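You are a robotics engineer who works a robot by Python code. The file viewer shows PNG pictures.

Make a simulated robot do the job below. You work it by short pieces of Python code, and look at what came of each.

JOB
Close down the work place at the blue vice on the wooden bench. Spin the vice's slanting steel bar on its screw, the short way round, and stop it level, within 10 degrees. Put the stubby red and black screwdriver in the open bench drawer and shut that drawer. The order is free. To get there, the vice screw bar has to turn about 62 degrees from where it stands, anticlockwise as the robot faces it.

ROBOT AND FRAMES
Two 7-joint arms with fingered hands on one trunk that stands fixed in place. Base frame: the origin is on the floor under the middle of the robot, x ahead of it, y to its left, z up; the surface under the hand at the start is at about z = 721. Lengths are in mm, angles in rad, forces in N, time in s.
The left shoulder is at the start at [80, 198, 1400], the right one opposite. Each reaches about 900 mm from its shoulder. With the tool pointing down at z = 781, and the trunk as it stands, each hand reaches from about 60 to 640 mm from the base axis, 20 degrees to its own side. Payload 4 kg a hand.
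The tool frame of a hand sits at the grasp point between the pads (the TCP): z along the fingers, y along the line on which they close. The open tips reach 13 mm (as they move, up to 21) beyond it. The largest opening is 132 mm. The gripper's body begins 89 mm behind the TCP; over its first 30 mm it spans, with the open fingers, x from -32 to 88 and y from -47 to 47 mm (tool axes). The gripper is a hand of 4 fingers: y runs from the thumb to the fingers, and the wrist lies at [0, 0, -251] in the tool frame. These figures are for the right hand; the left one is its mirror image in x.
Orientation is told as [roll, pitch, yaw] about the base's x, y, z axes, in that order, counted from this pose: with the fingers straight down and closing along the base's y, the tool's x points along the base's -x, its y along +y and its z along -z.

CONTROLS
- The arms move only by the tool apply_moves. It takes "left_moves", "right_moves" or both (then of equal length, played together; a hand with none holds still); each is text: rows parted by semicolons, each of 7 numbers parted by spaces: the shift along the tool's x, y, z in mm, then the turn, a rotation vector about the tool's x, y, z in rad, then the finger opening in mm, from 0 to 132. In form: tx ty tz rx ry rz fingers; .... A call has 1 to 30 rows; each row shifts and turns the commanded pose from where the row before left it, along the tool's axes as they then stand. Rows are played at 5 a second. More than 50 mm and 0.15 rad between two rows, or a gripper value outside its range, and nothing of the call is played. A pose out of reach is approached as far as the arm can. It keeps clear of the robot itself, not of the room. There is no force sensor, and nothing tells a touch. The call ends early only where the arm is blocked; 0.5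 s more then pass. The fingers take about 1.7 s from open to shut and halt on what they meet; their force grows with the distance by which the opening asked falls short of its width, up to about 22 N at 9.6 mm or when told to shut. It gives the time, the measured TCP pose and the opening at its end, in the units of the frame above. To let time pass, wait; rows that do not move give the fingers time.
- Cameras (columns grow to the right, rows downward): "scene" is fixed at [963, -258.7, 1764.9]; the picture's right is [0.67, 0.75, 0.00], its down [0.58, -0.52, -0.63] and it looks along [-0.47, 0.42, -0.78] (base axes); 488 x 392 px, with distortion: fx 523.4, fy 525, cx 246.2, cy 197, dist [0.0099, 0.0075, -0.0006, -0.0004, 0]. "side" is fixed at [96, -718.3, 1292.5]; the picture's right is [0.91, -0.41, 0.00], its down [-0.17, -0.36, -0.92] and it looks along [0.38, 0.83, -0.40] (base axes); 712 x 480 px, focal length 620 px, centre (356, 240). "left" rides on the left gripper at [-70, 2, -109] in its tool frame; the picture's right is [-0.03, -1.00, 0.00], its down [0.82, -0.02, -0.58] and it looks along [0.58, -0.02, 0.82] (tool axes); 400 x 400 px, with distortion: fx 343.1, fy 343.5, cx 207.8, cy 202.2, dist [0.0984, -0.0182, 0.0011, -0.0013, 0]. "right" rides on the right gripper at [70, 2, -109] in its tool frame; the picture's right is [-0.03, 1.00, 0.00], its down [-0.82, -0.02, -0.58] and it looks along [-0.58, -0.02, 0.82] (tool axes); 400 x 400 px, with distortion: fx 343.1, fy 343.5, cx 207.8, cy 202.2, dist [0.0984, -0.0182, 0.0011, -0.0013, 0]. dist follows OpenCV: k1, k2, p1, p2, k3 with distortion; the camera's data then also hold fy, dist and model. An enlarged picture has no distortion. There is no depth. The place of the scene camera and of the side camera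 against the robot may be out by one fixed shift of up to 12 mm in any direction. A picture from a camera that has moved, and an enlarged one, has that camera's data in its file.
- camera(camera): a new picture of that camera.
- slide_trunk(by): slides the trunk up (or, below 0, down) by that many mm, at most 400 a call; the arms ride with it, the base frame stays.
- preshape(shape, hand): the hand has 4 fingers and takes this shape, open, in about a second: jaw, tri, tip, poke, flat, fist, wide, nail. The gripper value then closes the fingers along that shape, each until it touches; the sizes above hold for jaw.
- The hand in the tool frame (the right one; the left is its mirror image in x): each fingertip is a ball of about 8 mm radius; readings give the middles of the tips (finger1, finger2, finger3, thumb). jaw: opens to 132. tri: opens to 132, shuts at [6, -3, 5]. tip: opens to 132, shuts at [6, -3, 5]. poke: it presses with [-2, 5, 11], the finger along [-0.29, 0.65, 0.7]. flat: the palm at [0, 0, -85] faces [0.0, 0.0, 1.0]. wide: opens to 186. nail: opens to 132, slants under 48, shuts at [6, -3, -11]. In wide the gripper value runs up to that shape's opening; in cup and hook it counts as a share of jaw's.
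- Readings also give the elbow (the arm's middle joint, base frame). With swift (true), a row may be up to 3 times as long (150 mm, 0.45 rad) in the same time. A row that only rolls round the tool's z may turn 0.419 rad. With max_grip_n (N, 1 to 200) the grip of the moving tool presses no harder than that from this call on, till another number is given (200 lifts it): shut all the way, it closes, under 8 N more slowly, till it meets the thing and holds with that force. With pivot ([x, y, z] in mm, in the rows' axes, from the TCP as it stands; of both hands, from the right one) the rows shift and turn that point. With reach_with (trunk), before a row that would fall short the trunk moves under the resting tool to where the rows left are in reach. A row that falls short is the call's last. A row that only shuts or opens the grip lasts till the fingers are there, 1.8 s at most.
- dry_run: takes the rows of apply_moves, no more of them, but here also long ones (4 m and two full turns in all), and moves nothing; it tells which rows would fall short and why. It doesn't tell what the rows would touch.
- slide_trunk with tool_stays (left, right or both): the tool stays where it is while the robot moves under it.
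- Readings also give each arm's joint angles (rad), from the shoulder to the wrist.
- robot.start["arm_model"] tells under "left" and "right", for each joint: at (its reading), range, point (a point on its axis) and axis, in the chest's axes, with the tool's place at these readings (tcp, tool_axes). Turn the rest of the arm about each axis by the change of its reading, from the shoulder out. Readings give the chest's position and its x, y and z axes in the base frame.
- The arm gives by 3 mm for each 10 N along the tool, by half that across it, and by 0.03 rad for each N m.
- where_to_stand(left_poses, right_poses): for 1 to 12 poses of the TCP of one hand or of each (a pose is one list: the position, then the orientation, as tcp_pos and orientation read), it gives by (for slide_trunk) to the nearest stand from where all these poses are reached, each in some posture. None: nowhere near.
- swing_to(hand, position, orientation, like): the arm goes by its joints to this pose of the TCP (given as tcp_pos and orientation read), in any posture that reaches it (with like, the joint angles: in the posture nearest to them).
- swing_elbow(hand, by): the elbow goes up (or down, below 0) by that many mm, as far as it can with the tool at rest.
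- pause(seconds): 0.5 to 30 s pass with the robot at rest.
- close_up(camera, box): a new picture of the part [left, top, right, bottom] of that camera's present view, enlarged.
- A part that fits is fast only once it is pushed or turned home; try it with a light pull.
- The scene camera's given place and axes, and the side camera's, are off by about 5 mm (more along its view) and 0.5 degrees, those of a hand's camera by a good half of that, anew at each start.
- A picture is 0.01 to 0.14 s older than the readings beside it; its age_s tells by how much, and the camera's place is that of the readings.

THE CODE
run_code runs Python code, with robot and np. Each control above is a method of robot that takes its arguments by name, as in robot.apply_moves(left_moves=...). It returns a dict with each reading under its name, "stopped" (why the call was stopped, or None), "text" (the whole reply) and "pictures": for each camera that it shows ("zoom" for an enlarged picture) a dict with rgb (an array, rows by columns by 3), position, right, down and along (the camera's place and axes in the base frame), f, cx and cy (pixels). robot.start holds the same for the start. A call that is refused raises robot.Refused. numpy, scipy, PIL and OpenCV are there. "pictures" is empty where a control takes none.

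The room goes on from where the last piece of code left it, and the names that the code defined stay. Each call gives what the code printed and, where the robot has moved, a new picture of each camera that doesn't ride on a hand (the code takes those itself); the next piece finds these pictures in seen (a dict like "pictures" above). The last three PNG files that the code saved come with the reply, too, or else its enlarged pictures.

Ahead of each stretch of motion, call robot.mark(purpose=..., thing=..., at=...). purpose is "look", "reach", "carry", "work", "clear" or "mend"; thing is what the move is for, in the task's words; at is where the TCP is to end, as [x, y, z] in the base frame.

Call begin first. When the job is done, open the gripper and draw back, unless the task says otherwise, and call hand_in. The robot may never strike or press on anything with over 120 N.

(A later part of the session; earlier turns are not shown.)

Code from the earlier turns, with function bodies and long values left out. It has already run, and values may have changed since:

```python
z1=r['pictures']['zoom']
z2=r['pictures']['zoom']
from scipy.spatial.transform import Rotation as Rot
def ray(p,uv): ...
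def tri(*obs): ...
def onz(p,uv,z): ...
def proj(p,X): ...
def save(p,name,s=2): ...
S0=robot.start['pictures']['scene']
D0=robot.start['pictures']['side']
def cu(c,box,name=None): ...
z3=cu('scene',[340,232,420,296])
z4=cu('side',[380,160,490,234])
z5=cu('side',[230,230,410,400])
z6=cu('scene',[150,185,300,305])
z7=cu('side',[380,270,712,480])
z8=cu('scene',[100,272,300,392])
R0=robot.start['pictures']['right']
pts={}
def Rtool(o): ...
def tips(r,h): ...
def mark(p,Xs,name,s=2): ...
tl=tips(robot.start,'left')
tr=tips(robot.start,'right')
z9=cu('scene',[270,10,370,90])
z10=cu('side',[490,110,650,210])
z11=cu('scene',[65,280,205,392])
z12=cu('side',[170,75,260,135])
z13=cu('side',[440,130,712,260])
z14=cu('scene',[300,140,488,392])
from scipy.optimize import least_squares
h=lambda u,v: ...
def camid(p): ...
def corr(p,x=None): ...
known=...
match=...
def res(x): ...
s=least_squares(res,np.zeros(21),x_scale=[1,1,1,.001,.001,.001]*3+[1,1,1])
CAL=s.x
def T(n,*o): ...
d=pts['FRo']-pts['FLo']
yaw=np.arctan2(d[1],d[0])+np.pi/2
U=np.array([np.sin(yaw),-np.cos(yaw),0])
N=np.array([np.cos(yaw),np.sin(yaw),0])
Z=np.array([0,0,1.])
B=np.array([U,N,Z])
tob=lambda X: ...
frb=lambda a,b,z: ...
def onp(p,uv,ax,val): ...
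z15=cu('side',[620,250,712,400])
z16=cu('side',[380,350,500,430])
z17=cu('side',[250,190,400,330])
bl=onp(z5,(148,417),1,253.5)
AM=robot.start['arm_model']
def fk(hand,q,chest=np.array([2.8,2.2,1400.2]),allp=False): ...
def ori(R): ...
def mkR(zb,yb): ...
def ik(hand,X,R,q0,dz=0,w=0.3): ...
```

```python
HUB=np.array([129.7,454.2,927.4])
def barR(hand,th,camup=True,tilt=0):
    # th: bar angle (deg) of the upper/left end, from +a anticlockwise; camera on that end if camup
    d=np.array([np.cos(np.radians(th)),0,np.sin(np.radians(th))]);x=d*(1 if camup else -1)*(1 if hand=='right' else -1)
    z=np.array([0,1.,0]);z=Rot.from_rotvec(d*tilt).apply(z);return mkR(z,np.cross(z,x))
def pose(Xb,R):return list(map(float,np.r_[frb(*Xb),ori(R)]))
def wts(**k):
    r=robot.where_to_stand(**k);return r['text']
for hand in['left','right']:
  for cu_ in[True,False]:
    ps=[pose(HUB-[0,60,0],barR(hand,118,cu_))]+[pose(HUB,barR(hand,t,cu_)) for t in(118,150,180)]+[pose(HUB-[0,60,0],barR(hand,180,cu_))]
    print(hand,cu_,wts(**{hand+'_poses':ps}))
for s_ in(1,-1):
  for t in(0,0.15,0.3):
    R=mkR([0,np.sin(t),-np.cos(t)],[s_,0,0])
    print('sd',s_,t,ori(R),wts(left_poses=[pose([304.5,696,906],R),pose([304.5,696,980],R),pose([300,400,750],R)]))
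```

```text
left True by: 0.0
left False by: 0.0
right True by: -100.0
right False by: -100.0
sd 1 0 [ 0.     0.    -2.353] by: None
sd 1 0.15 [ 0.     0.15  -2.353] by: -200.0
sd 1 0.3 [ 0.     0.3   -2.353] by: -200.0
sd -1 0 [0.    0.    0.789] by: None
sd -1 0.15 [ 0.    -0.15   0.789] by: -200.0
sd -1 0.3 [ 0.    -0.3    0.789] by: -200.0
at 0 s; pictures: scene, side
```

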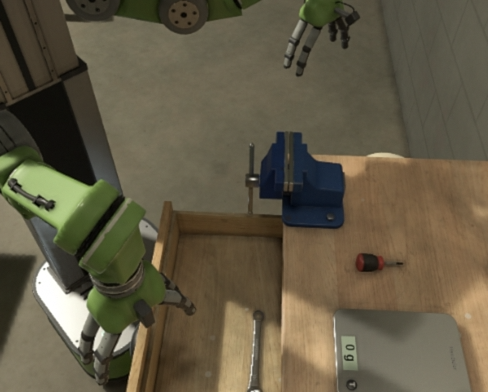

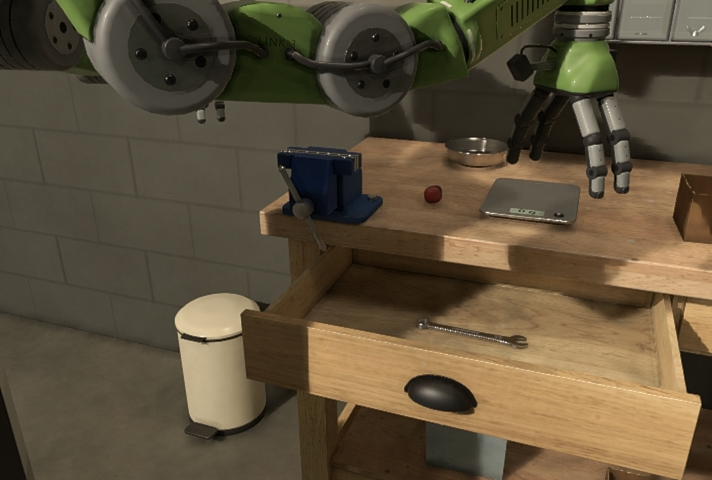

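```python
from scipy.spatial.transform import Slerp
def follow(hand,way,q,dz=0,n=8,show=True):
    X0,R0_=fk(hand,q,np.array([2.8,2.2,1400.2+dz]))
    for Xb,R in way:
        X=frb(*Xb);sl=Slerp([0,1],Rot.from_matrix([R0_,R]));me=0
        for t in np.linspace(0,1,n+1)[1:]:
            q,e=ik(hand,X0+(X-X0)*t,sl(t).as_matrix(),q,dz,w=2);me=max(me,e)
        X0,R0_=X,R
        P=fk(hand,q,np.array([2.8,2.2,1400.2+dz]),True)[2]
        if show:print(np.round(Xb),'err',round(me,1),'q',np.round(q,2),'\n    j3,j4,j5,wrist',np.round(P[2:6]).astype(int).tolist())
    return q
q0=np.array(AM['left']['at']);print(tob(robot.start['left_tcp_pos']),tob(robot.start['right_tcp_pos']))
q=follow('left',[(HUB+[-100,-80,80],barR('left',118)),(HUB-[0,50,0],barR('left',118)),(HUB,barR('left',118)),(HUB,barR('left',150)),(HUB,barR('left',180)),(HUB-[0,40,0],barR('left',180))],q0)
sdR=lambda t:mkR([0,np.sin(t),-np.cos(t)],[-1,0,0])
for dz in(-100,-150,-200,-250):
  for t in(0.15,0.22,0.3):
    qq,e=ik('left',frb(304.5,696,906),sdR(t),np.array([0,0.8,0.5,0.5,1.9,2.7,2.0]),dz)
    P=fk('left',qq,np.array([2.8,2.2,1400.2+dz]),True)[2];print(dz,t,round(e,1),np.round(qq,2),np.round(P[2:6]).astype(int).tolist())
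```

```text
[-143.257  589.612 1055.4  ] [ 550.201  316.41  1080.4  ]
[  30.  374. 1007.] err 213.2 q [ 1.87 -0.81  0.1   2.57  2.86  2.86  2.65] 
    j3,j4,j5,wrist [[115, 82, 1285], [140, 4, 1134], [109, 103, 1127], [51, 294, 1185]]
[130. 404. 927.] err 252.4 q [ 1.87 -0.7  -0.21  2.28  2.86  2.86  2.1 ] 
    j3,j4,j5,wrist [[112, 95, 1272], [144, -11, 1141], [119, 74, 1087], [59, 268, 1046]]
[130. 454. 927.] err 269.7 q [ 1.87 -0.66 -0.21  2.32  2.86  2.86  2.19] 
    j3,j4,j5,wrist [[110, 100, 1268], [141, -1, 1133], [114, 88, 1085], [54, 285, 1060]]
[130. 454. 927.] err 269.7 q [ 1.87 -0.66 -0.21  2.32  2.86  2.86  2.75] 
    j3,j4,j5,wrist [[110, 100, 1268], [141, -1, 1133], [114, 88, 1085], [54, 285, 1060]]
[130. 454. 927.] err 272.1 q [ 1.87 -0.64 -0.21  2.18  2.86  2.86  3.  ] 
    j3,j4,j5,wrist [[109, 102, 1266], [140, 4, 1129], [115, 86, 1070], [56, 279, 1020]]
[130. 414. 927.] err 270.0 q [ 1.87 -0.68 -0.21  2.19  2.86  2.86  3.  ] 
    j3,j4,j5,wrist [[111, 98, 1270], [143, -6, 1137], [118, 75, 1075], [60, 266, 1019]]
-100 0.15 223.8 [ 0.2   0.91 -0.21  1.39  1.75  2.86  3.  ] [[210, 225, 1198], [343, 251, 1093], [444, 271, 1110], [620, 306, 1213]]
-100 0.22 225.2 [ 0.19  0.89 -0.21  1.45  1.73  2.86  3.  ] [[208, 223, 1195], [338, 248, 1086], [439, 267, 1107], [612, 300, 1216]]
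-100 0.3 227.2 [ 0.18  0.86 -0.21  1.51  1.7   2.86  3.  ] [[205, 221, 1191], [334, 244, 1080], [433, 262, 1104], [603, 292, 1219]]
-150 0.15 212.9 [ 0.17  0.96 -0.21  1.4   1.69  2.86  3.  ] [[215, 222, 1154], [354, 246, 1056], [454, 263, 1080], [624, 293, 1194]]
-150 0.22 213.4 [ 0.16  0.93 -0.21  1.47  1.67  2.86  3.  ] [[213, 220, 1150], [349, 242, 1048], [448, 258, 1076], [614, 285, 1196]]
-150 0.3 214.4 [ 0.15  0.9  -0.21  1.54  1.64  2.86  3.  ] [[210, 218, 1147], [343, 238, 1040], [441, 253, 1072], [603, 277, 1199]]
-200 0.15 205.0 [ 0.14  1.01 -0.21  1.42  1.62  2.86  3.  ] [[221, 219, 1111], [365, 239, 1020], [463, 254, 1051], [627, 277, 1176]]
-200 0.22 204.4 [ 0.13  0.98 -0.21  1.5   1.59  2.86  3.  ] [[218, 217, 1107], [359, 235, 1011], [456, 248, 1045], [614, 268, 1178]]
-200 0.3 204.1 [ 0.12  0.94 -0.21  1.57  1.56  2.86  3.  ] [[215, 214, 1102], [353, 230, 1002], [449, 242, 1041], [602, 259, 1180]]
-250 0.15 199.6 [ 0.11  1.06 -0.21  1.44  1.54  2.86  3.  ] [[226, 215, 1069], [375, 231, 986], [471, 242, 1023], [626, 258, 1160]]
-250 0.22 197.9 [ 0.09  1.02 -0.21  1.52  1.5   2.86  3.  ] [[223, 212, 1064], [369, 226, 975], [464, 235, 1017], [612, 249, 1161]]
-250 0.3 196.1 [ 0.08  0.99 -0.21  1.6   1.47  2.86  3.  ] [[220, 210, 1059], [363, 221, 965], [456, 229, 1011], [598, 240, 1162]]
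at 0 s; pictures: none, as the robot has not moved
```

```python
def fam(hand,Xb,R,dz=0,n=40):
    rg=np.array(AM[hand]['range']);rs=np.random.RandomState(0);out=[]
    mid=rg.mean(1)
    for i in range(n):
        q,e=ik(hand,frb(*Xb),R,rs.uniform(rg[:,0],rg[:,1]),dz,w=0.01)
        if e<1:
            q,e=ik(hand,frb(*Xb),R,q,dz,w=0.01)
            if all(np.linalg.norm((q-o)[[0,4,5,6]])>0.7 for o in out):out.append(q)
    for q in out:
        P=fk(hand,q,np.array([2.8,2.2,1400.2+dz]),True)[2];print('   ',np.round(q,2),np.round(P[2:6]).astype(int).tolist())
    return out
for hand,dz in[('left',0),('right',-100),('right',-200)]:
  for c in(True,False):
    print(hand,dz,c);fam(hand,HUB,barR(hand,150,c),dz,20)
sdR=lambda t:mkR([0,np.sin(t),-np.cos(t)],[1,0,0])
for dz in(-100,-150,-200,-250):
  for t in(0.15,0.22,0.3):
    qq,e=ik('left',frb(304.5,696,906),sdR(t),np.array([0,0.8,0.5,0.5,1.9,2.7,1.0]),dz)
    P=fk('left',qq,np.array([2.8,2.2,1400.2+dz]),True)[2];print(dz,t,round(e,1),np.round(qq,2),np.round(P[2:6]).astype(int).tolist())
```

```text
left 0 True
    [-0.76 -0.3   0.03  1.48  0.96  1.88  0.81] [[44, 233, 1240], [37, 240, 1069], [94, 186, 1001], [235, 52, 927]]
    [-0.76 -0.55  0.59  1.09 -0.98 -1.88 -1.05] [[16, 260, 1258], [46, 231, 1091], [99, 181, 1017], [235, 52, 927]]
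left 0 False
    [-0.76 -0.42  0.28  1.32  0.96  1.88 -2.31] [[31, 246, 1247], [40, 238, 1076], [96, 185, 1006], [235, 52, 927]]
    [-0.76 -0.74  1.33  0.26 -0.98 -1.89  2.38] [[-3, 277, 1277], [86, 193, 1157], [122, 159, 1065], [235, 52, 927]]
right -100 True
    [-1.02 -0.09 -0.11  1.77 -1.47 -0.26  2.13] [[72, -209, 1133], [74, -207, 961], [125, -124, 926], [235, 52, 928]]
    [-1.02 -0.74  1.4   0.56  0.47  0.48 -0.15] [[20, -292, 1176], [90, -181, 1065], [132, -113, 998], [235, 52, 927]]
    [-1.02 -0.75  1.46  0.48 -2.45 -0.51 -3.  ] [[20, -293, 1177], [92, -177, 1074], [133, -111, 1004], [235, 52, 928]]
    [-1.02 -0.39  0.49  1.4   1.25  0.27 -0.85] [[46, -250, 1145], [75, -204, 982], [126, -124, 940], [235, 52, 927]]
right -100 False
    [-1.01 -0.19  0.09  1.66 -1.52 -0.26 -0.96] [[63, -223, 1135], [74, -207, 965], [125, -124, 928], [235, 52, 927]]
    [-1.01 -0.09 -0.12  1.78  1.54  0.26  2.  ] [[72, -209, 1133], [74, -207, 961], [125, -124, 926], [235, 52, 927]]
    [-1.01 -0.59  0.94  1.04  0.84  0.33  2.68] [[31, -276, 1161], [80, -197, 1016], [127, -121, 963], [235, 52, 927]]
    [-1.01 -0.75  1.46  0.48 -2.45 -0.51  0.14] [[20, -293, 1177], [92, -177, 1074], [133, -111, 1004], [235, 52, 927]]
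right -200 True
    [-1.01 -0.24  0.2   1.91 -0.53 -0.44  1.24] [[59, -230, 1037], [76, -204, 868], [131, -115, 864], [235, 52, 927]]
    [-1.01 -0.98  1.66  0.77  1.03  0.29 -0.64] [[6, -315, 1106], [77, -201, 999], [126, -123, 951], [235, 52, 927]]
    [-1.01 -0.79  1.25  1.17  1.73  0.27 -1.34] [[17, -298, 1082], [73, -208, 948], [125, -124, 917], [235, 53, 927]]
right -200 False
    [-1.01 -0.55  0.79  1.53 -0.77 -0.35 -1.69] [[33, -271, 1057], [73, -208, 903], [128, -120, 887], [235, 52, 927]]
    [-1.01 -0.17  0.09  1.98  2.4   0.45  1.  ] [[65, -221, 1035], [76, -203, 864], [131, -115, 861], [235, 52, 927]]
    [-1.01 -0.96  1.61  0.82  1.1   0.28  2.43] [[7, -313, 1104], [76, -202, 993], [126, -123, 947], [235, 52, 927]]
    [-1.01 -0.98  1.66  0.77 -1.96 -0.29 -0.49] [[6, -315, 1106], [77, -201, 999], [126, -123, 952], [235, 52, 927]]
    [-1.01 -0.78  1.23  1.18  1.75  0.27  1.77] [[17, -297, 1081], [73, -208, 946], [126, -124, 915], [235, 52, 927]]
-100 0.15 0.0 [0.09 0.89 0.19 0.63 2.41 1.95 1.63] [[210, 210, 1195], [374, 225, 1148], [475, 234, 1126], [680, 252, 1155]]
-100 0.22 0.0 [0.07 0.79 0.25 0.71 2.37 1.94 1.64] [[199, 207, 1183], [362, 219, 1130], [465, 226, 1113], [668, 240, 1151]]
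-100 0.3 0.0 [0.05 0.7  0.3  0.8  2.32 1.91 1.67] [[188, 204, 1173], [349, 212, 1113], [452, 217, 1100], [654, 226, 1146]]
-150 0.15 0.0 [0.09 0.89 0.27 0.68 2.31 2.13 1.52] [[210, 210, 1145], [377, 225, 1110], [480, 235, 1101], [680, 252, 1155]]
-150 0.22 0.0 [0.07 0.8  0.32 0.75 2.27 2.11 1.53] [[200, 207, 1134], [367, 219, 1094], [471, 226, 1089], [668, 240, 1151]]
-150 0.3 0.0 [0.05 0.72 0.36 0.83 2.23 2.08 1.56] [[190, 204, 1124], [355, 212, 1077], [459, 217, 1076], [654, 226, 1146]]
-200 0.15 0.0 [0.09 0.92 0.32 0.69 2.21 2.29 1.41] [[213, 211, 1099], [383, 226, 1080], [487, 235, 1081], [680, 252, 1155]]
-200 0.22 0.0 [0.07 0.84 0.38 0.76 2.17 2.27 1.42] [[204, 207, 1089], [374, 219, 1064], [478, 227, 1069], [668, 240, 1151]]
-200 0.3 0.0 [0.05 0.76 0.42 0.84 2.14 2.24 1.44] [[195, 204, 1079], [364, 212, 1047], [467, 217, 1057], [654, 226, 1146]]
-250 0.15 0.0 [0.09 0.98 0.37 0.66 2.11 2.44 1.3 ] [[219, 211, 1058], [390, 226, 1056], [493, 236, 1066], [680, 252, 1155]]
-250 0.22 0.0 [0.07 0.9  0.42 0.73 2.07 2.42 1.31] [[211, 208, 1046], [382, 220, 1040], [485, 227, 1054], [668, 240, 1151]]
-250 0.3 0.0 [0.05 0.81 0.47 0.81 2.03 2.38 1.33] [[202, 205, 1035], [373, 213, 1023], [475, 218, 1041], [654, 226, 1146]]
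at 0 s; pictures: none, as the robot has not moved
```

```python
from scipy.interpolate import CubicSpline
from scipy.spatial.transform import RotationSpline
CMD={hd:[np.array(robot.start[hd+'_tcp_pos']),Rtool(robot.start[hd+'_orientation']),132.] for hd in('left','right')}
LAST=robot.start;DZ=0
def ease(t,k=0.3):
    # trapezoid speed profile
    v=1/(1-k);return np.where(t<k,v*t*t/(2*k),np.where(t>1-k,1-v*(1-t)**2/(2*k),v*(t-k/2)))
def path(hand,way,n,ts=None,k=0.25,g=None):
    X0,R0_,g0=CMD[hand];Xs=[X0]+[frb(*w[0]) for w in way];Rs=[R0_]+[w[1] for w in way];gs=[g0]+[w[2] for w in way]
    if ts is None:
        L=[max(np.linalg.norm(Xs[i+1]-Xs[i]),300*Rot.from_matrix(Rs[i].T@Rs[i+1]).magnitude(),1e-3) for i in range(len(way))];ts=np.r_[0,np.cumsum(L)]/sum(L)
    s=ease(np.arange(1,n+1)/n,k)
    P=CubicSpline(ts,Xs,bc_type='natural')(s);Q=(RotationSpline(ts,Rot.from_matrix(Rs)) if len(way)>1 else Slerp(ts,Rot.from_matrix(Rs)))(np.clip(s,0,1)).as_matrix()
    G=np.interp(s,ts,gs)
    return [(P[i],Q[i],G[i]) for i in range(n)]
def rows(hand,pl):
    X,R,_=CMD[hand];out=[];mx=[0,0]
    for P,Q,g in pl:
        t=R.T@(P-X);w=Rot.from_matrix(R.T@Q).as_rotvec();X,R=P,Q;mx=[max(mx[0],np.linalg.norm(t)),max(mx[1],np.linalg.norm(w))]
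        out.append('%.2f %.2f %.2f %.5f %.5f %.5f %.1f'%(*t,*w,g))
    print(hand,'max step',np.round(mx,3));return '; '.join(out)
def sim(hand,pl,q=None,dz=None,every=4):
    q=np.array(LAST[hand+'_joint angles']) if q is None else q;dz=DZ if dz is None else dz
    for i,(P,Q,g) in enumerate(pl):
        qn,e=ik(hand,P,Q,q,dz,w=2);j=np.abs(qn-q).max();q=qn
        if i%every==every-1 or i==len(pl)-1 or e>1:
            J=fk(hand,q,np.array([2.8,2.2,1400.2+dz]),True)[2]
            print(i,np.round(tob(P)),'e %.1f dq %.2f'%(e,j),np.round(q,2),np.round(J[3:6]).astype(int).tolist())
    return q
def dry(**pl):
    print(robot.dry_run(**{hd+'_moves':rows(hd,p) for hd,p in pl.items()})['text'])
def report(r):
    global LAST;LAST=r
    print('stopped',r['stopped'],'t',r['time_s'],'chest',r.get('chest position'))
    for hd in('left','right'):
        if hd+'_tcp_pos' not in r: continue
        X=np.array(r[hd+'_tcp_pos']);R=Rtool(r[hd+'_orientation'])
        print(hd,'tcp(b)',np.round(tob(X),1),'err(b)',np.round(tob(X-CMD[hd][0]),1),'rot err',np.round(B@Rot.from_matrix(R@CMD[hd][1].T).as_rotvec(),3),'w',r[hd+'_gripper_width'],'q',r[hd+'_joint angles'],'elbow',r[hd+'_elbow'])
def go(kw={},**pl):
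    r=robot.apply_moves(**{hd+'_moves':rows(hd,p) for hd,p in pl.items()},**kw)
    for hd,p in pl.items():CMD[hd]=list(p[-1])
    report(r)
    if r['stopped']:print(r['text'])
    return r
SDR=sdR(0.18);up=-B@SDR[:,2]
pushR=lambda pit:mkR([0,np.cos(pit),-np.sin(pit)],[-1,0,0])
PR=pushR(0.55)
Rl0=CMD['left'][1];mid=Slerp([0,1],Rot.from_matrix([Rl0,SDR]))(0.5).as_matrix()
pL=path('left',[([85,645,1085],mid,110),([304.5,685,1068],SDR,70)],24)
pR=path('right',[([315,205,870],PR,0)],24)
ql=sim('left',pL);qr=sim('right',pR);dry(left=pL,right=pR)
print('push');sim('right',[(frb(315,b,765),PR,0) for b in np.linspace(205,560,12)],qr,-100,2)
print(wts(left_poses=[pose([304.5,696,906],SDR),pose([304.5,685,968],SDR)],right_poses=[pose([315,205,765],PR),pose([315,560,765],PR)]))
for dz in (-100,):
    fam('left',HUB,barR('left',150),dz,10)
```

```text
3 [-109.  598. 1061.] e 0.0 dq 0.04 [ 0.84 -0.33  1.46  0.93  1.88  2.81  2.44] [[155, 283, 1202], [224, 360, 1216], [345, 497, 1313]]
7 [ -16.  622. 1076.] e 0.0 dq 0.06 [ 0.6  -0.22  1.46  0.81  1.91  2.73  2.26] [[191, 275, 1217], [277, 333, 1231], [428, 436, 1327]]
11 [  85.  645. 1085.] e 0.0 dq 0.06 [0.38 0.01 1.34 0.68 1.99 2.59 2.06] [[241, 263, 1232], [337, 302, 1243], [510, 371, 1335]]
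15 [ 183.  664. 1082.] e 0.0 dq 0.07 [0.22 0.28 1.12 0.55 2.13 2.38 1.86] [[293, 246, 1248], [395, 268, 1252], [582, 309, 1331]]
19 [ 272.  680. 1072.] e 0.0 dq 0.07 [0.1  0.58 0.83 0.43 2.28 2.13 1.67] [[343, 226, 1271], [446, 237, 1263], [644, 257, 1320]]
23 [ 304.  685. 1068.] e 0.0 dq 0.01 [0.07 0.72 0.69 0.37 2.35 2.03 1.6 ] [[362, 218, 1285], [465, 225, 1271], [667, 239, 1315]]
3 [ 533.  308. 1065.] e 0.0 dq 0.09 [-0.06  0.3   0.79  1.    2.01  2.72  0.43] [[295, -183, 1195], [398, -176, 1212], [577, -165, 1315]]
7 [ 485.  285. 1022.] e 0.0 dq 0.12 [-0.06 -0.01  0.67  1.5   2.33  2.44  0.55] [[209, -189, 1122], [310, -183, 1147], [482, -173, 1263]]
11 [433. 261. 975.] e 0.0 dq 0.13 [-0.03 -0.3   0.49  1.86  2.76  1.96  0.66] [[100, -196, 1082], [203, -193, 1096], [386, -188, 1193]]
13 [406. 248. 952.] e 9.9 dq 0.55 [-0.04 -0.08 -0.2   2.3   2.86  1.82  0.65] [[57, -197, 1061], [160, -193, 1072], [346, -186, 1163]]
14 [393. 242. 940.] e 23.0 dq 0.08 [-0.08 -0.13 -0.21  2.32  2.86  1.74  0.68] [[37, -200, 1063], [140, -191, 1070], [329, -175, 1154]]
15 [380. 236. 928.] e 35.6 dq 0.12 [-0.15 -0.2  -0.21  2.34  2.86  1.62  0.74] [[15, -206, 1067], [118, -191, 1068], [310, -162, 1142]]
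16 [367. 230. 917.] e 46.9 dq 0.18 [-0.23 -0.28 -0.21  2.34  2.86  1.44  0.86] [[-11, -218, 1074], [90, -194, 1066], [284, -148, 1124]]
17 [354. 224. 905.] e 55.8 dq 0.29 [-0.34 -0.39 -0.21  2.32  2.86  1.15  1.05] [[-42, -240, 1086], [54, -206, 1065], [247, -136, 1096]]
18 [342. 218. 894.] e 60.5 dq 0.31 [-0.44 -0.49 -0.21  2.27  2.86  0.84  1.25] [[-64, -263, 1100], [25, -222, 1064], [213, -134, 1064]]
19 [332. 213. 886.] e 62.0 dq 0.22 [-0.49 -0.54 -0.21  2.21  2.86  0.63  1.39] [[-74, -278, 1109], [8, -235, 1062], [190, -138, 1038]]
20 [325. 210. 879.] e 62.3 dq 0.24 [-0.51 -0.45 -0.45  2.27  2.86  0.47  1.47] [[-79, -286, 1116], [-2, -242, 1062], [176, -143, 1020]]
21 [319. 207. 874.] e 62.1 dq 0.09 [-0.53 -0.46 -0.45  2.23  2.86  0.37  1.52] [[-81, -290, 1119], [-7, -247, 1060], [167, -146, 1008]]
22 [316. 206. 871.] e 61.8 dq 0.05 [-0.53 -0.47 -0.45  2.21  2.86  0.32  1.55] [[-82, -292, 1120], [-10, -249, 1059], [162, -148, 1002]]
23 [315. 205. 870.] e 61.8 dq 0.02 [-0.53 -0.47 -0.45  2.21  2.86  0.3   1.56] [[-82, -292, 1121], [-11, -250, 1058], [161, -149, 999]]
left max step [26.583  0.131]
right max step [18.592  0.07 ]
right hand would fall short: row 14, 15, 16, 17, 18, 19, 20, 21, 22 (row 14: joint 5 at its end (1 is at the shoulder); short by 15.0 mm and 0.052 rad; the last pose is in reach with the trunk moved by -350.0 mm; with reach_with the robot looks for a place from which the rows are in reach)
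left fingertips at the last pose, as now bent (base frame): [[740.0, 205.0, 1060.0], [765.0, 230.0, 1066.0], [660.0, 335.0, 1066.0], [635.0, 309.0, 1060.0]]
right fingertips at the last pose, as now bent (base frame): [[312.0, -28.0, 851.0], [325.0, -15.0, 882.0], [430.0, -119.0, 882.0], [417.0, -132.0, 851.0]]
push
0 [315. 205. 765.] e 61.7 dq 0.02 [-0.53 -0.47 -0.45  2.18  2.86  0.29  1.57] [[-81, -291, 1019], [-10, -250, 956], [161, -149, 894]]
1 [315. 237. 765.] e 58.3 dq 0.09 [-0.55 -0.38 -0.45  2.15  2.86  0.35  1.54] [[-58, -281, 1005], [15, -237, 946], [186, -132, 894]]
2 [315. 270. 765.] e 55.4 dq 0.09 [-0.56 -0.29 -0.45  2.11  2.86  0.41  1.52] [[-35, -269, 992], [40, -222, 937], [212, -113, 895]]
3 [315. 302. 765.] e 52.7 dq 0.09 [-0.58 -0.2  -0.45  2.06  2.86  0.46  1.49] [[-10, -255, 981], [66, -206, 930], [237, -94, 896]]
4 [315. 334. 765.] e 50.3 dq 0.09 [-0.59 -0.11 -0.45  2.01  2.86  0.5   1.48] [[15, -240, 972], [91, -189, 924], [263, -75, 897]]
5 [315. 366. 765.] e 48.1 dq 0.17 [-0.6  -0.11 -0.28  1.86  2.86  0.54  1.46] [[40, -224, 964], [117, -171, 919], [288, -55, 898]]
6 [315. 399. 765.] e 46.1 dq 0.11 [-0.61 -0.05 -0.22  1.75  2.86  0.55  1.46] [[65, -207, 961], [143, -153, 917], [312, -35, 899]]
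7 [315. 431. 765.] e 44.3 dq 0.10 [-0.62  0.04 -0.21  1.66  2.86  0.55  1.46] [[91, -189, 961], [168, -134, 917], [337, -15, 899]]
8 [315. 463. 765.] e 42.7 dq 0.11 [-0.62  0.13 -0.21  1.55  2.86  0.54  1.48] [[117, -170, 964], [193, -115, 918], [360, 5, 898]]
9 [315. 495. 765.] e 41.2 dq 0.24 [-0.63  0.36 -0.45  1.53  2.86  0.49  1.51] [[144, -150, 973], [218, -96, 924], [384, 26, 896]]
10 [315. 528. 765.] e 39.7 dq 0.15 [-0.64  0.46 -0.45  1.38  2.86  0.43  1.54] [[171, -129, 983], [243, -76, 930], [408, 46, 894]]
11 [315. 560. 765.] e 37.9 dq 0.19 [-0.64  0.59 -0.45  1.19  2.86  0.34  1.59] [[201, -106, 999], [270, -55, 941], [432, 66, 891]]
by: None
    [-0.76 -0.44  0.13  1.84  0.97  1.88  0.5 ] [[28, 248, 1149], [15, 261, 978], [85, 195, 937], [235, 52, 927]]
    [-0.76 -0.29 -0.17  2.   -0.97 -1.88 -1.46] [[45, 232, 1140], [14, 261, 973], [85, 195, 934], [235, 52, 927]]
at 0 s; pictures: scene, side
```

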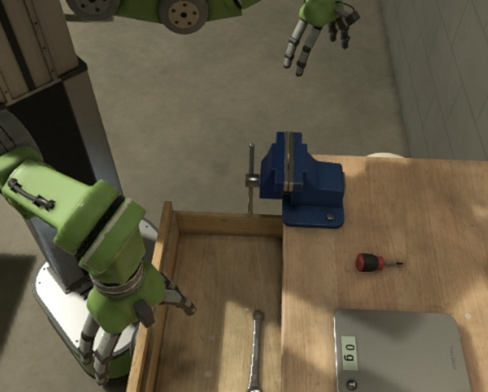

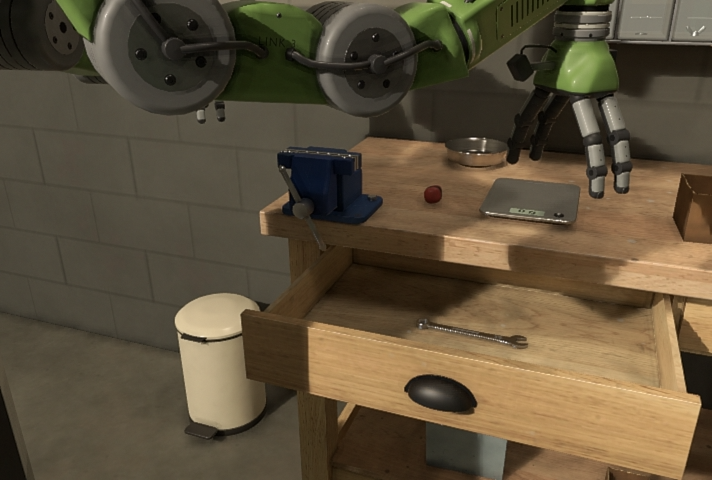

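```python
def pushR(pit,yo,roll=0):
    R=mkR([np.sin(yo)*np.cos(pit),np.cos(yo)*np.cos(pit),-np.sin(pit)],[-np.cos(yo),np.sin(yo),0]);return R@Rot.from_rotvec([0,0,roll]).as_matrix()
qs=np.array(robot.start['right_joint angles'])
for dz in(-100,-200):
 for a in(315,520):
  for pit in(0.55,0.75,0.9):
    for yo in(0,0.35,0.6):
        R=pushR(pit,yo);q=np.array([0,-0.2,0.4,1.7,2.2,1.6,0.8]);out=[]
        for b in(205,380,565):
            q,e=ik('right',frb(a,b,770),R,q,dz,w=1);out.append('e%.0f q1 %.2f q5 %.2f q6 %.2f'%(e,q[0],q[4],q[5]))
        print(dz,a,pit,yo,' | '.join(out))
```

```text
-100 315 0.55 0 e60 q1 -0.51 q5 2.86 q6 0.10 | e0 q1 -0.34 q5 1.69 q6 -0.44 | e9 q1 -0.52 q5 1.70 q6 -0.26
-100 315 0.55 0.35 e8 q1 -0.43 q5 2.86 q6 0.14 | e0 q1 -0.61 q5 2.60 q6 0.42 | e0 q1 -0.69 q5 2.38 q6 0.40
-100 315 0.55 0.6 e0 q1 -0.80 q5 1.98 q6 0.74 | e0 q1 -0.79 q5 2.10 q6 0.85 | e0 q1 -0.79 q5 1.97 q6 0.71
-100 315 0.75 0 e55 q1 -0.49 q5 2.86 q6 0.92 | e36 q1 -0.55 q5 2.86 q6 1.08 | e33 q1 -0.63 q5 2.86 q6 0.81
-100 315 0.75 0.35 e10 q1 -0.45 q5 2.86 q6 0.77 | e0 q1 -0.60 q5 2.73 q6 0.95 | e0 q1 -0.67 q5 2.67 q6 0.77
-100 315 0.75 0.6 e0 q1 -0.67 q5 2.40 q6 0.91 | e0 q1 -0.74 q5 2.35 q6 1.09 | e0 q1 -0.76 q5 2.30 q6 0.89
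-100 315 0.9 0 e39 q1 -0.34 q5 2.86 q6 1.39 | e21 q1 -0.50 q5 2.86 q6 1.34 | e24 q1 -0.61 q5 2.86 q6 1.02
-100 315 0.9 0.35 e4 q1 -0.39 q5 2.86 q6 1.10 | e0 q1 -0.58 q5 2.70 q6 1.23 | e0 q1 -0.66 q5 2.70 q6 0.97
-100 315 0.9 0.6 e0 q1 -0.59 q5 2.53 q6 1.14 | e0 q1 -0.69 q5 2.44 q6 1.29 | e0 q1 -0.73 q5 2.44 q6 1.02
-100 520 0.55 0 e117 q1 0.33 q5 2.86 q6 2.13 | e104 q1 -0.23 q5 2.86 q6 0.95 | e24 q1 -0.17 q5 1.64 q6 -0.53
-100 520 0.55 0.35 e84 q1 -0.05 q5 2.86 q6 0.65 | e50 q1 -0.23 q5 2.86 q6 0.57 | e3 q1 -0.28 q5 1.70 q6 -0.16
-100 520 0.55 0.6 e2 q1 0.28 q5 1.68 q6 -0.46 | e4 q1 -0.17 q5 1.71 q6 -0.01 | e3 q1 -0.38 q5 1.72 q6 0.19
-100 520 0.75 0 e79 q1 0.29 q5 2.86 q6 2.02 | e77 q1 -0.15 q5 2.86 q6 1.40 | e34 q1 -0.20 q5 1.53 q6 -0.44
-100 520 0.75 0.35 e63 q1 0.08 q5 2.86 q6 1.36 | e39 q1 -0.19 q5 2.86 q6 1.04 | e22 q1 -0.34 q5 2.86 q6 0.12
-100 520 0.75 0.6 e35 q1 0.04 q5 2.86 q6 1.05 | e5 q1 -0.19 q5 2.86 q6 0.92 | e4 q1 -0.37 q5 2.62 q6 0.36
-100 520 0.9 0 e51 q1 0.27 q5 2.86 q6 1.98 | e54 q1 -0.11 q5 2.86 q6 1.53 | e67 q1 -0.36 q5 2.86 q6 0.77
-100 520 0.9 0.35 e40 q1 0.15 q5 2.86 q6 1.59 | e24 q1 -0.15 q5 2.86 q6 1.27 | e27 q1 -0.35 q5 2.86 q6 0.55
-100 520 0.9 0.6 e20 q1 0.10 q5 2.86 q6 1.34 | e0 q1 -0.17 q5 2.84 q6 1.16 | e13 q1 -0.36 q5 2.78 q6 0.55
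-200 315 0.55 0 e62 q1 -0.53 q5 2.86 q6 0.75 | e41 q1 -0.56 q5 2.86 q6 1.09 | e35 q1 -0.63 q5 2.86 q6 0.91
-200 315 0.55 0.35 e10 q1 -0.46 q5 2.86 q6 0.67 | e0 q1 -0.61 q5 2.69 q6 0.94 | e0 q1 -0.69 q5 2.60 q6 0.86
-200 315 0.55 0.6 e0 q1 -0.80 q5 2.15 q6 0.96 | e0 q1 -0.79 q5 2.20 q6 1.13 | e0 q1 -0.79 q5 2.18 q6 1.01
-200 315 0.75 0 e43 q1 -0.27 q5 2.86 q6 1.62 | e20 q1 -0.47 q5 2.86 q6 1.49 | e20 q1 -0.59 q5 2.86 q6 1.23
-200 315 0.75 0.35 e4 q1 -0.38 q5 2.86 q6 1.15 | e0 q1 -0.60 q5 2.64 q6 1.35 | e0 q1 -0.67 q5 2.62 q6 1.17
-200 315 0.75 0.6 e0 q1 -0.67 q5 2.40 q6 1.24 | e0 q1 -0.74 q5 2.31 q6 1.43 | e0 q1 -0.76 q5 2.33 q6 1.25
-200 315 0.9 0 e18 q1 -0.15 q5 2.86 q6 1.86 | e0 q1 -0.42 q5 2.86 q6 1.68 | e6 q1 -0.57 q5 2.86 q6 1.40
-200 315 0.9 0.35 e0 q1 -0.35 q5 2.78 q6 1.45 | e0 q1 -0.58 q5 2.58 q6 1.58 | e0 q1 -0.66 q5 2.61 q6 1.35
-200 315 0.9 0.6 e0 q1 -0.59 q5 2.44 q6 1.52 | e0 q1 -0.69 q5 2.33 q6 1.67 | e0 q1 -0.73 q5 2.39 q6 1.41
-200 520 0.55 0 e86 q1 0.42 q5 2.86 q6 2.43 | e88 q1 -0.12 q5 2.86 q6 1.60 | e82 q1 -0.36 q5 2.86 q6 0.91
-200 520 0.55 0.35 e74 q1 0.10 q5 2.86 q6 1.48 | e43 q1 -0.19 q5 2.86 q6 1.09 | e27 q1 -0.35 q5 2.86 q6 0.70
-200 520 0.55 0.6 e40 q1 0.03 q5 2.86 q6 1.04 | e5 q1 -0.19 q5 2.86 q6 0.93 | e0 q1 -0.38 q5 2.67 q6 0.69
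-200 520 0.75 0 e49 q1 0.37 q5 2.86 q6 2.31 | e55 q1 -0.06 q5 2.86 q6 1.79 | e63 q1 -0.32 q5 2.86 q6 1.20
-200 520 0.75 0.35 e42 q1 0.21 q5 2.86 q6 1.82 | e23 q1 -0.13 q5 2.86 q6 1.44 | e18 q1 -0.33 q5 2.86 q6 1.01
-200 520 0.75 0.6 e20 q1 0.13 q5 2.86 q6 1.49 | e0 q1 -0.17 q5 2.79 q6 1.29 | e0 q1 -0.37 q5 2.70 q6 0.97
-200 520 0.9 0 e21 q1 0.35 q5 2.86 q6 2.26 | e29 q1 -0.04 q5 2.86 q6 1.86 | e47 q1 -0.31 q5 2.86 q6 1.30
-200 520 0.9 0.35 e15 q1 0.25 q5 2.86 q6 1.93 | e4 q1 -0.09 q5 2.86 q6 1.61 | e10 q1 -0.32 q5 2.86 q6 1.15
-200 520 0.9 0.6 e0 q1 0.19 q5 2.86 q6 1.69 | e0 q1 -0.17 q5 2.70 q6 1.55 | e0 q1 -0.36 q5 2.70 q6 1.13
at 0 s; pictures: none, as the robot has not moved
```

```python
rgR=np.array(AM['right']['range'])
outs=[]
for dz in(-150,-200):
 for a in(340,428,520):
  for pit in(0.15,0.35,0.55,0.75):
    for yo in(0,0.25,0.5):
      for seed in([0,-0.2,0.6,1.5,2.2,1.6,0.8],[0,-0.2,0.6,1.5,-1.5,-1.2,-0.8],[0,-0.2,0.6,1.5,1.0,-1.,1.5]):
        R=pushR(pit,yo);q=np.array(seed,float);out=[];ok=True
        for b in(205,380,565):
            q,e=ik('right',frb(a,b-(22 if a==428 else 0),770),R,q,dz,w=0.5)
            if e>0.5 or abs(q[4])>2.75 or abs(q[5])<0.3:ok=False;break
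            out.append(str(np.round(q[[0,4,5,6]],2)))
        if ok:print(dz,a,pit,yo,' '.join(out))
for dz in(100,150,200):
    # same relative reach as a trunk that is dz lower
    print(dz,wts(left_poses=[pose(HUB+[0,b,dz],barR('left',t)) for b,t in[(-50,118),(0,118),(0,150),(0,180),(-50,180)]]))
```

```text
-150 340 0.15 0 [ 0.52  2.03 -1.51  3.  ] [-0.19  2.18 -0.75  2.74] [-0.44  2.43 -0.54  2.45]
-150 340 0.15 0 [ 0.52 -2.06  1.51 -0.78] [-0.19 -1.6   0.69 -0.46] [-0.44 -1.15  0.47 -0.74]
-150 340 0.15 0 [ 0.52  2.03 -1.51  3.  ] [-0.19  2.18 -0.75  2.74] [-0.44  2.43 -0.54  2.45]
-150 340 0.15 0.5 [-0.44 -2.57 -0.38  1.23] [-0.69 -1.78 -0.48  0.55] [-0.73 -1.89 -0.57  0.74]
-150 340 0.35 0 [ 0.44 -2.24  1.38 -0.53] [-0.22 -2.12  0.67  0.06] [-0.45 -2.04  0.39  0.18]
-150 340 0.55 0 [ 0.31  1.37 -1.36 -2.54] [-0.26  0.9  -0.91 -2.13] [-0.47  0.69 -0.67 -2.01]
-150 340 0.55 0.25 [ 0.07  1.04 -0.84 -2.38] [-0.44  0.33 -0.71 -1.55] [-0.58  0.08 -0.6  -1.33]
-150 340 0.55 0.5 [-0.39 -0.12 -0.44 -1.19] [-0.64 -0.3  -0.76 -0.78] [-0.7  -0.46 -0.7  -0.62]
-150 340 0.75 0 [ 0.16  1.1  -1.41 -2.23] [-0.31  0.74 -1.19 -1.81] [-0.49  0.56 -0.95 -1.74]
-150 340 0.75 0.25 [-0.05  0.73 -1.05 -1.93] [-0.45  0.37 -1.08 -1.39] [-0.58  0.2  -0.91 -1.27]
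-150 340 0.75 0.5 [-0.37  0.14 -0.87 -1.23] [-0.6   0.01 -1.09 -0.88] [-0.67 -0.13 -0.96 -0.78]
-150 428 0.15 0 [ 0.71  2.01 -1.71  3.  ] [ 0.09  2.15 -1.08  2.79] [-0.24  2.35 -0.78  2.56]
-150 428 0.15 0 [ 0.71 -2.24  1.76 -0.83] [ 0.09 -1.8   1.02 -0.52] [-0.24 -1.36  0.69 -0.74]
-150 428 0.15 0 [ 0.71  2.01 -1.71  3.  ] [ 0.09  2.15 -1.08  2.79] [-0.24  2.35 -0.78  2.56]
-150 428 0.15 0.25 [ 0.64  2.03 -1.37  3.  ] [-0.08  2.23 -0.61  2.66] [-0.37  2.71 -0.38  2.15]
-150 428 0.15 0.25 [ 0.64 -1.97  1.36 -0.69] [-0.08 -1.48  0.54 -0.46] [-0.37 -0.77  0.3  -1.  ]
-150 428 0.15 0.25 [ 0.64  2.03 -1.37  3.  ] [-0.08  2.23 -0.61  2.66] [-0.37  2.71 -0.38  2.15]
-150 428 0.35 0 [ 0.66 -2.4   1.67 -0.64] [ 0.06 -2.16  0.98 -0.16] [-0.25 -1.97  0.6  -0.08]
-150 428 0.55 0 [ 0.57  1.51 -1.67 -2.51] [ 0.01  1.15 -1.13 -2.33] [-0.27  0.95 -0.77 -2.29]
-150 428 0.55 0.25 [ 0.47  1.31 -1.29 -2.48] [-0.13  0.76 -0.83 -2.  ] [-0.38  0.42 -0.6  -1.74]
-150 428 0.55 0.5 [ 0.25  0.95 -0.82 -2.26] [-0.31  0.15 -0.71 -1.35] [-0.5  -0.19 -0.63 -0.99]
-150 428 0.75 0 [ 0.45  1.29 -1.7  -2.3 ] [-0.05  0.95 -1.32 -2.03] [-0.3   0.74 -0.99 -1.97]
-150 428 0.75 0.25 [ 0.35  1.05 -1.39 -2.16] [-0.17  0.64 -1.14 -1.71] [-0.39  0.39 -0.91 -1.54]
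-150 428 0.75 0.5 [ 0.16  0.7  -1.08 -1.85] [-0.31  0.27 -1.07 -1.26] [-0.49  0.04 -0.92 -1.05]
-150 520 0.35 0.25 [ 0.57  1.81 -1.17  3.  ] [ 0.06  1.85 -0.65  2.94] [-0.22  2.02 -0.37  2.75]
-150 520 0.35 0.25 [ 0.57  1.81 -1.17  3.  ] [ 0.06  1.85 -0.65  2.94] [-0.22  2.02 -0.37  2.75]
-150 520 0.55 0 [ 0.56  1.51 -1.68 -2.48] [ 0.13  1.25 -1.2  -2.43] [-0.15  1.31 -0.7  -2.82]
-150 520 0.55 0.25 [ 0.5   1.31 -1.35 -2.42] [ 0.03  0.94 -0.92 -2.18] [-0.24  0.77 -0.51 -2.2 ]
-150 520 0.55 0.5 [ 0.36  1.02 -0.99 -2.24] [-0.11  0.45 -0.72 -1.7 ] [-0.34 -0.01 -0.43 -1.33]
-150 520 0.75 0 [ 0.47  1.31 -1.74 -2.29] [ 0.07  1.04 -1.35 -2.17] [-0.18  0.94 -0.78 -2.43]
-150 520 0.75 0.25 [ 0.41  1.1  -1.48 -2.15] [-0.01  0.77 -1.17 -1.89] [-0.25  0.55 -0.74 -1.87]
-150 520 0.75 0.5 [ 0.29  0.82 -1.22 -1.91] [-0.12  0.44 -1.05 -1.5 ] [-0.34  0.12 -0.71 -1.31]
-200 340 0.15 0 [ 0.52 -2.11  1.52 -0.65] [-0.19 -1.81  0.68 -0.21] [-0.44 -1.6   0.4  -0.23]
-200 340 0.35 0 [ 0.44  1.64 -1.47 -2.64] [-0.22  1.12 -0.81 -2.36] [-0.45  0.89 -0.55 -2.25]
-200 340 0.35 0.25 [ 0.18  1.4  -0.86 -2.69] [-0.43  0.36 -0.49 -1.7 ] [-0.59 -0.02 -0.42 -1.33]
-200 340 0.55 0 [ 0.31  1.36 -1.46 -2.38] [-0.26  0.86 -1.06 -1.96] [-0.47  0.64 -0.84 -1.85]
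-200 340 0.55 0.25 [ 0.07  0.98 -0.96 -2.2 ] [-0.44  0.35 -0.89 -1.47] [-0.58  0.14 -0.78 -1.3 ]
-200 340 0.55 0.5 [-0.39 -0.02 -0.61 -1.21] [-0.64 -0.18 -0.92 -0.83] [-0.7  -0.3  -0.86 -0.72]
-200 340 0.75 0 [ 0.16  1.12 -1.55 -2.08] [-0.31  0.76 -1.35 -1.69] [-0.49  0.58 -1.12 -1.63]
-200 340 0.75 0.25 [-0.05  0.74 -1.21 -1.8 ] [-0.45  0.42 -1.25 -1.32] [-0.58  0.26 -1.09 -1.23]
-200 340 0.75 0.5 [-0.37  0.2  -1.04 -1.19] [-0.6   0.09 -1.27 -0.88] [-0.67 -0.03 -1.13 -0.8 ]
-200 428 0.15 0 [ 0.71 -2.26  1.78 -0.7 ] [ 0.09 -1.93  1.02 -0.32] [-0.24 -1.66  0.64 -0.34]
-200 428 0.35 0 [ 0.66  1.76 -1.76 -2.52] [ 0.06  1.37 -1.09 -2.49] [-0.25  1.18 -0.71 -2.5 ]
-200 428 0.35 0.25 [ 0.58  1.57 -1.35 -2.6 ] [-0.1   0.97 -0.69 -2.25] [-0.37  0.54 -0.43 -1.92]
-200 428 0.35 0.5 [ 0.33  1.27 -0.77 -2.57] [-0.32  0.07 -0.5  -1.38] [-0.51 -0.4  -0.49 -0.88]
-200 428 0.55 0 [ 0.57  1.54 -1.78 -2.34] [ 0.01  1.12 -1.25 -2.16] [-0.27  0.88 -0.92 -2.09]
-200 428 0.55 0.25 [ 0.47  1.29 -1.4  -2.31] [-0.13  0.73 -0.99 -1.85] [-0.38  0.42 -0.78 -1.62]
-200 428 0.55 0.5 [ 0.24  0.89 -0.95 -2.09] [-0.31  0.2  -0.89 -1.3 ] [-0.5  -0.07 -0.81 -1.03]
-200 428 0.75 0 [ 0.45  1.34 -1.83 -2.14] [-0.05  0.97 -1.47 -1.9 ] [-0.3   0.74 -1.16 -1.84]
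-200 428 0.75 0.25 [ 0.35  1.08 -1.53 -2.02] [-0.17  0.67 -1.31 -1.6 ] [-0.39  0.43 -1.09 -1.46]
-200 428 0.75 0.5 [ 0.16  0.71 -1.24 -1.73] [-0.31  0.33 -1.24 -1.2 ] [-0.49  0.12 -1.09 -1.03]
-200 520 0.15 0.25 [ 0.61  2.03 -1.33  3.  ] [ 0.08  2.13 -0.77  2.79] [-0.21  2.41 -0.5   2.46]
-200 520 0.15 0.25 [ 0.61 -2.05  1.34 -0.46] [ 0.08 -1.82  0.71 -0.22] [-0.21 -1.26  0.41 -0.59]
-200 520 0.15 0.25 [ 0.61  2.03 -1.33  3.  ] [ 0.08  2.13 -0.77  2.79] [-0.21  2.41 -0.5   2.46]
-200 520 0.35 0 [ 0.63  1.74 -1.74 -2.5 ] [ 0.17  1.46 -1.19 -2.55] [-0.12  1.48 -0.76 -2.85]
-200 520 0.35 0.25 [ 0.57  1.54 -1.37 -2.52] [ 0.06  1.16 -0.84 -2.38] [-0.22  1.01 -0.44 -2.44]
-200 520 0.35 0.5 [ 0.42  1.26 -0.93 -2.46] [-0.1   0.55 -0.54 -1.88] [-0.34 -0.12 -0.3  -1.29]
-200 520 0.55 0 [ 0.56  1.54 -1.78 -2.32] [ 0.13  1.22 -1.32 -2.26] [-0.15  1.08 -0.87 -2.41]
-200 520 0.55 0.25 [ 0.5   1.31 -1.47 -2.25] [ 0.03  0.9  -1.07 -2.02] [-0.24  0.65 -0.7  -1.94]
-200 520 0.55 0.5 [ 0.36  0.98 -1.13 -2.08] [-0.11  0.46 -0.89 -1.59] [-0.34  0.08 -0.64 -1.31]
-200 520 0.75 0 [ 0.47  1.36 -1.87 -2.14] [ 0.07  1.05 -1.49 -2.03] [-0.18  0.85 -1.03 -2.13]
-200 520 0.75 0.25 [ 0.41  1.14 -1.62 -2.01] [-0.01  0.79 -1.32 -1.77] [-0.25  0.54 -0.95 -1.72]
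-200 520 0.75 0.5 [ 0.29  0.84 -1.38 -1.79] [-0.12  0.48 -1.22 -1.42] [-0.34  0.19 -0.92 -1.26]
100 by: 0.0
150 by: 0.0
200 by: 0.0
at 0 s; pictures: scene, side
```

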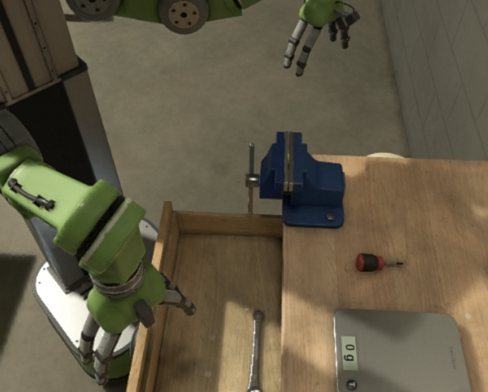

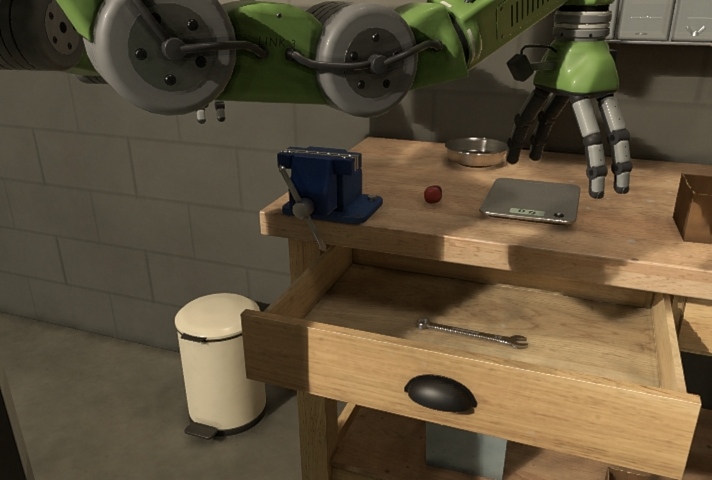

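```python
import copy
save_cmd=copy.deepcopy(CMD)
def chain(way,n,q,**k):
    p=path('left',way,n,**k);rows('left',p);q=sim('left',p,q,-100);CMD['left']=list(p[-1]);return q
CMD['left']=[frb(304.5,696,906),SDR,0];q=ik('left',CMD['left'][0],SDR,ql,-100,1)[0]
def yawR(R,a):return Rot.from_rotvec([0,0,a]).as_matrix()@R
DR=yawR(sdR(0.1),-0.5)
print('carry');q=chain([([305,680,965],SDR,0),([330,470,950],yawR(sdR(0.14),-0.3),0),([340,385,850],DR,0),([340,380,750],DR,0)],24,q)
def lpush(pit,yo,roll):
    # camera on the left at roll 0; roll>0 takes it up
    z=np.array([np.sin(yo)*np.cos(pit),np.cos(yo)*np.cos(pit),-np.sin(pit)]);x=np.array([np.cos(yo),-np.sin(yo),0]);return mkR(z,np.cross(z,x))@Rot.from_rotvec([0,0,roll]).as_matrix()
LP=lpush(0.6,0.15,0)
m=Slerp([0,1],Rot.from_matrix([DR,LP]))([0.15,0.55,0.9]).as_matrix()
print('to push');q=chain([([338,365,850],m[0],50),([328,270,885],m[1],20),([320,205,835],m[2],0),([320,215,772],LP,0)],22,q)
print('push');q=chain([([320,560,772],LP,0)],16,q)
m=Slerp([0,1],Rot.from_matrix([LP,barR('left',118)]))([0.1,0.6]).as_matrix()
print('to bar');q=chain([([305,470,790],m[0],10),([210,385,880],m[1],35),(HUB-[0,55,0],barR('left',118),50)],20,q)
print('turn');q=chain([(HUB,barR('left',118),50)],4,q);q=chain([(HUB,barR('left',180),0)],8,q)
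CMD=save_cmd
print(wts(left_poses=[pose([320,b,872],LP) for b in(205,300,400,560)]+[pose([304.5,696,1006],SDR),pose([340,380,850],DR)]))
```

```text
carry
left max step [34.66   0.057]
3 [304. 689. 945.] e 0.0 dq 0.06 [0.07 0.73 0.63 0.37 2.39 1.95 1.64] [[364, 219, 1177], [466, 227, 1158], [670, 242, 1192]]
7 [312. 618. 995.] e 0.0 dq 0.11 [-0.02  0.46  1.04  0.41  2.23  2.23  1.48] [[325, 195, 1174], [429, 193, 1173], [624, 190, 1242]]
11 [327. 492. 962.] e 0.0 dq 0.09 [-0.21  0.05  1.31  0.58  2.19  2.31  1.43] [[256, 161, 1134], [358, 140, 1136], [547, 99, 1211]]
15 [338. 400. 885.] e 0.0 dq 0.05 [-0.37 -0.14  1.25  0.72  2.31  2.17  1.49] [[213, 147, 1092], [310, 110, 1082], [497, 37, 1135]]
19 [340. 378. 789.] e 0.0 dq 0.07 [-0.41 -0.11  1.01  0.73  2.48  1.89  1.66] [[203, 145, 1057], [295, 105, 1027], [484, 22, 1039]]
23 [340. 380. 750.] e 0.0 dq 0.01 [-0.41 -0.06  0.89  0.7   2.54  1.76  1.73] [[206, 144, 1047], [295, 106, 1007], [485, 23, 1000]]
to push
left max step [25.635  0.112]
3 [339. 376. 799.] e 0.0 dq 0.07 [-0.45 -0.13  1.05  0.72  2.4   1.92  1.62] [[201, 140, 1061], [291, 97, 1032], [477, 6, 1047]]
7 [336. 342. 878.] e 0.0 dq 0.08 [-0.63 -0.24  1.33  0.67  2.06  2.17  1.38] [[182, 124, 1093], [266, 64, 1077], [430, -56, 1117]]
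11 [328. 270. 885.] e 0.0 dq 0.08 [-0.94 -0.29  1.41  0.55  1.76  2.23  1.28] [[151, 102, 1100], [210, 21, 1074], [332, -146, 1094]]
15 [321. 209. 857.] e 0.0 dq 0.05 [-1.2  -0.21  1.3   0.39  1.57  2.21  1.24] [[128, 77, 1091], [162, -10, 1046], [237, -203, 1026]]
19 [320. 212. 784.] e 0.0 dq 0.06 [-1.25 -0.08  1.    0.33  1.59  2.01  1.37] [[125, 64, 1060], [151, -12, 995], [213, -199, 929]]
21 [320. 215. 772.] e 0.0 dq 0.01 [-1.25 -0.05  0.95  0.32  1.6   1.97  1.4 ] [[126, 62, 1055], [151, -13, 987], [212, -197, 914]]
push
left max step [28.75  0.  ]
3 [320. 273. 772.] e 0.0 dq 0.06 [-1.12 -0.18  1.02  0.39  1.61  1.85  1.37] [[132, 92, 1050], [167, 20, 983], [252, -156, 914]]
7 [320. 388. 772.] e 0.0 dq 0.08 [-0.82 -0.29  1.05  0.49  1.67  1.56  1.32] [[144, 130, 1043], [200, 70, 979], [334, -74, 914]]
11 [320. 502. 772.] e 0.0 dq 0.08 [-0.52 -0.22  1.    0.48  1.75  1.25  1.27] [[172, 146, 1042], [243, 105, 978], [415, 7, 914]]
15 [320. 560. 772.] e 0.0 dq 0.01 [-0.38 -0.12  0.93  0.44  1.79  1.1   1.25] [[197, 152, 1044], [272, 122, 979], [455, 48, 914]]
to bar
left max step [26.552  0.105]
3 [315. 515. 778.] e 0.0 dq 0.06 [-0.5  -0.22  1.01  0.47  1.73  1.25  1.22] [[175, 147, 1044], [247, 108, 980], [421, 14, 916]]
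7 [281. 427. 816.] e 0.0 dq 0.11 [-0.76 -0.44  1.22  0.5   1.53  1.65  1.02] [[132, 149, 1055], [192, 92, 992], [336, -45, 932]]
11 [216. 386. 876.] e 0.0 dq 0.10 [-0.96 -0.71  1.5   0.44  1.21  2.04  0.62] [[100, 171, 1080], [146, 106, 1013], [259, -54, 943]]
15 [154. 391. 915.] e 0.0 dq 0.07 [-1.02 -1.    1.66  0.47  0.98  2.2   0.31] [[74, 208, 1099], [113, 147, 1024], [211, -12, 934]]
19 [130. 399. 927.] e 0.0 dq 0.01 [-1.01 -1.12  1.66  0.55  0.9   2.22  0.2 ] [[62, 228, 1102], [99, 169, 1024], [196, 13, 927]]
turn
left max step [18.333  0.   ]
3 [130. 454. 927.] e 0.0 dq 0.05 [-0.76 -1.14  1.63  0.6   0.96  1.88  0.36] [[50, 227, 1099], [101, 179, 1022], [235, 52, 927]]
left max step [0.   0.18]
3 [130. 454. 927.] e 0.0 dq 0.17 [-0.76 -1.11  1.54  0.71  0.96  1.88  0.86] [[45, 232, 1088], [98, 182, 1015], [235, 52, 927]]
7 [130. 454. 927.] e 0.0 dq 0.04 [-0.76 -1.08  1.44  0.81  0.96  1.88  1.36] [[40, 237, 1077], [96, 184, 1007], [235, 52, 927]]
by: -100.0
at 0 s; pictures: scene, side
```

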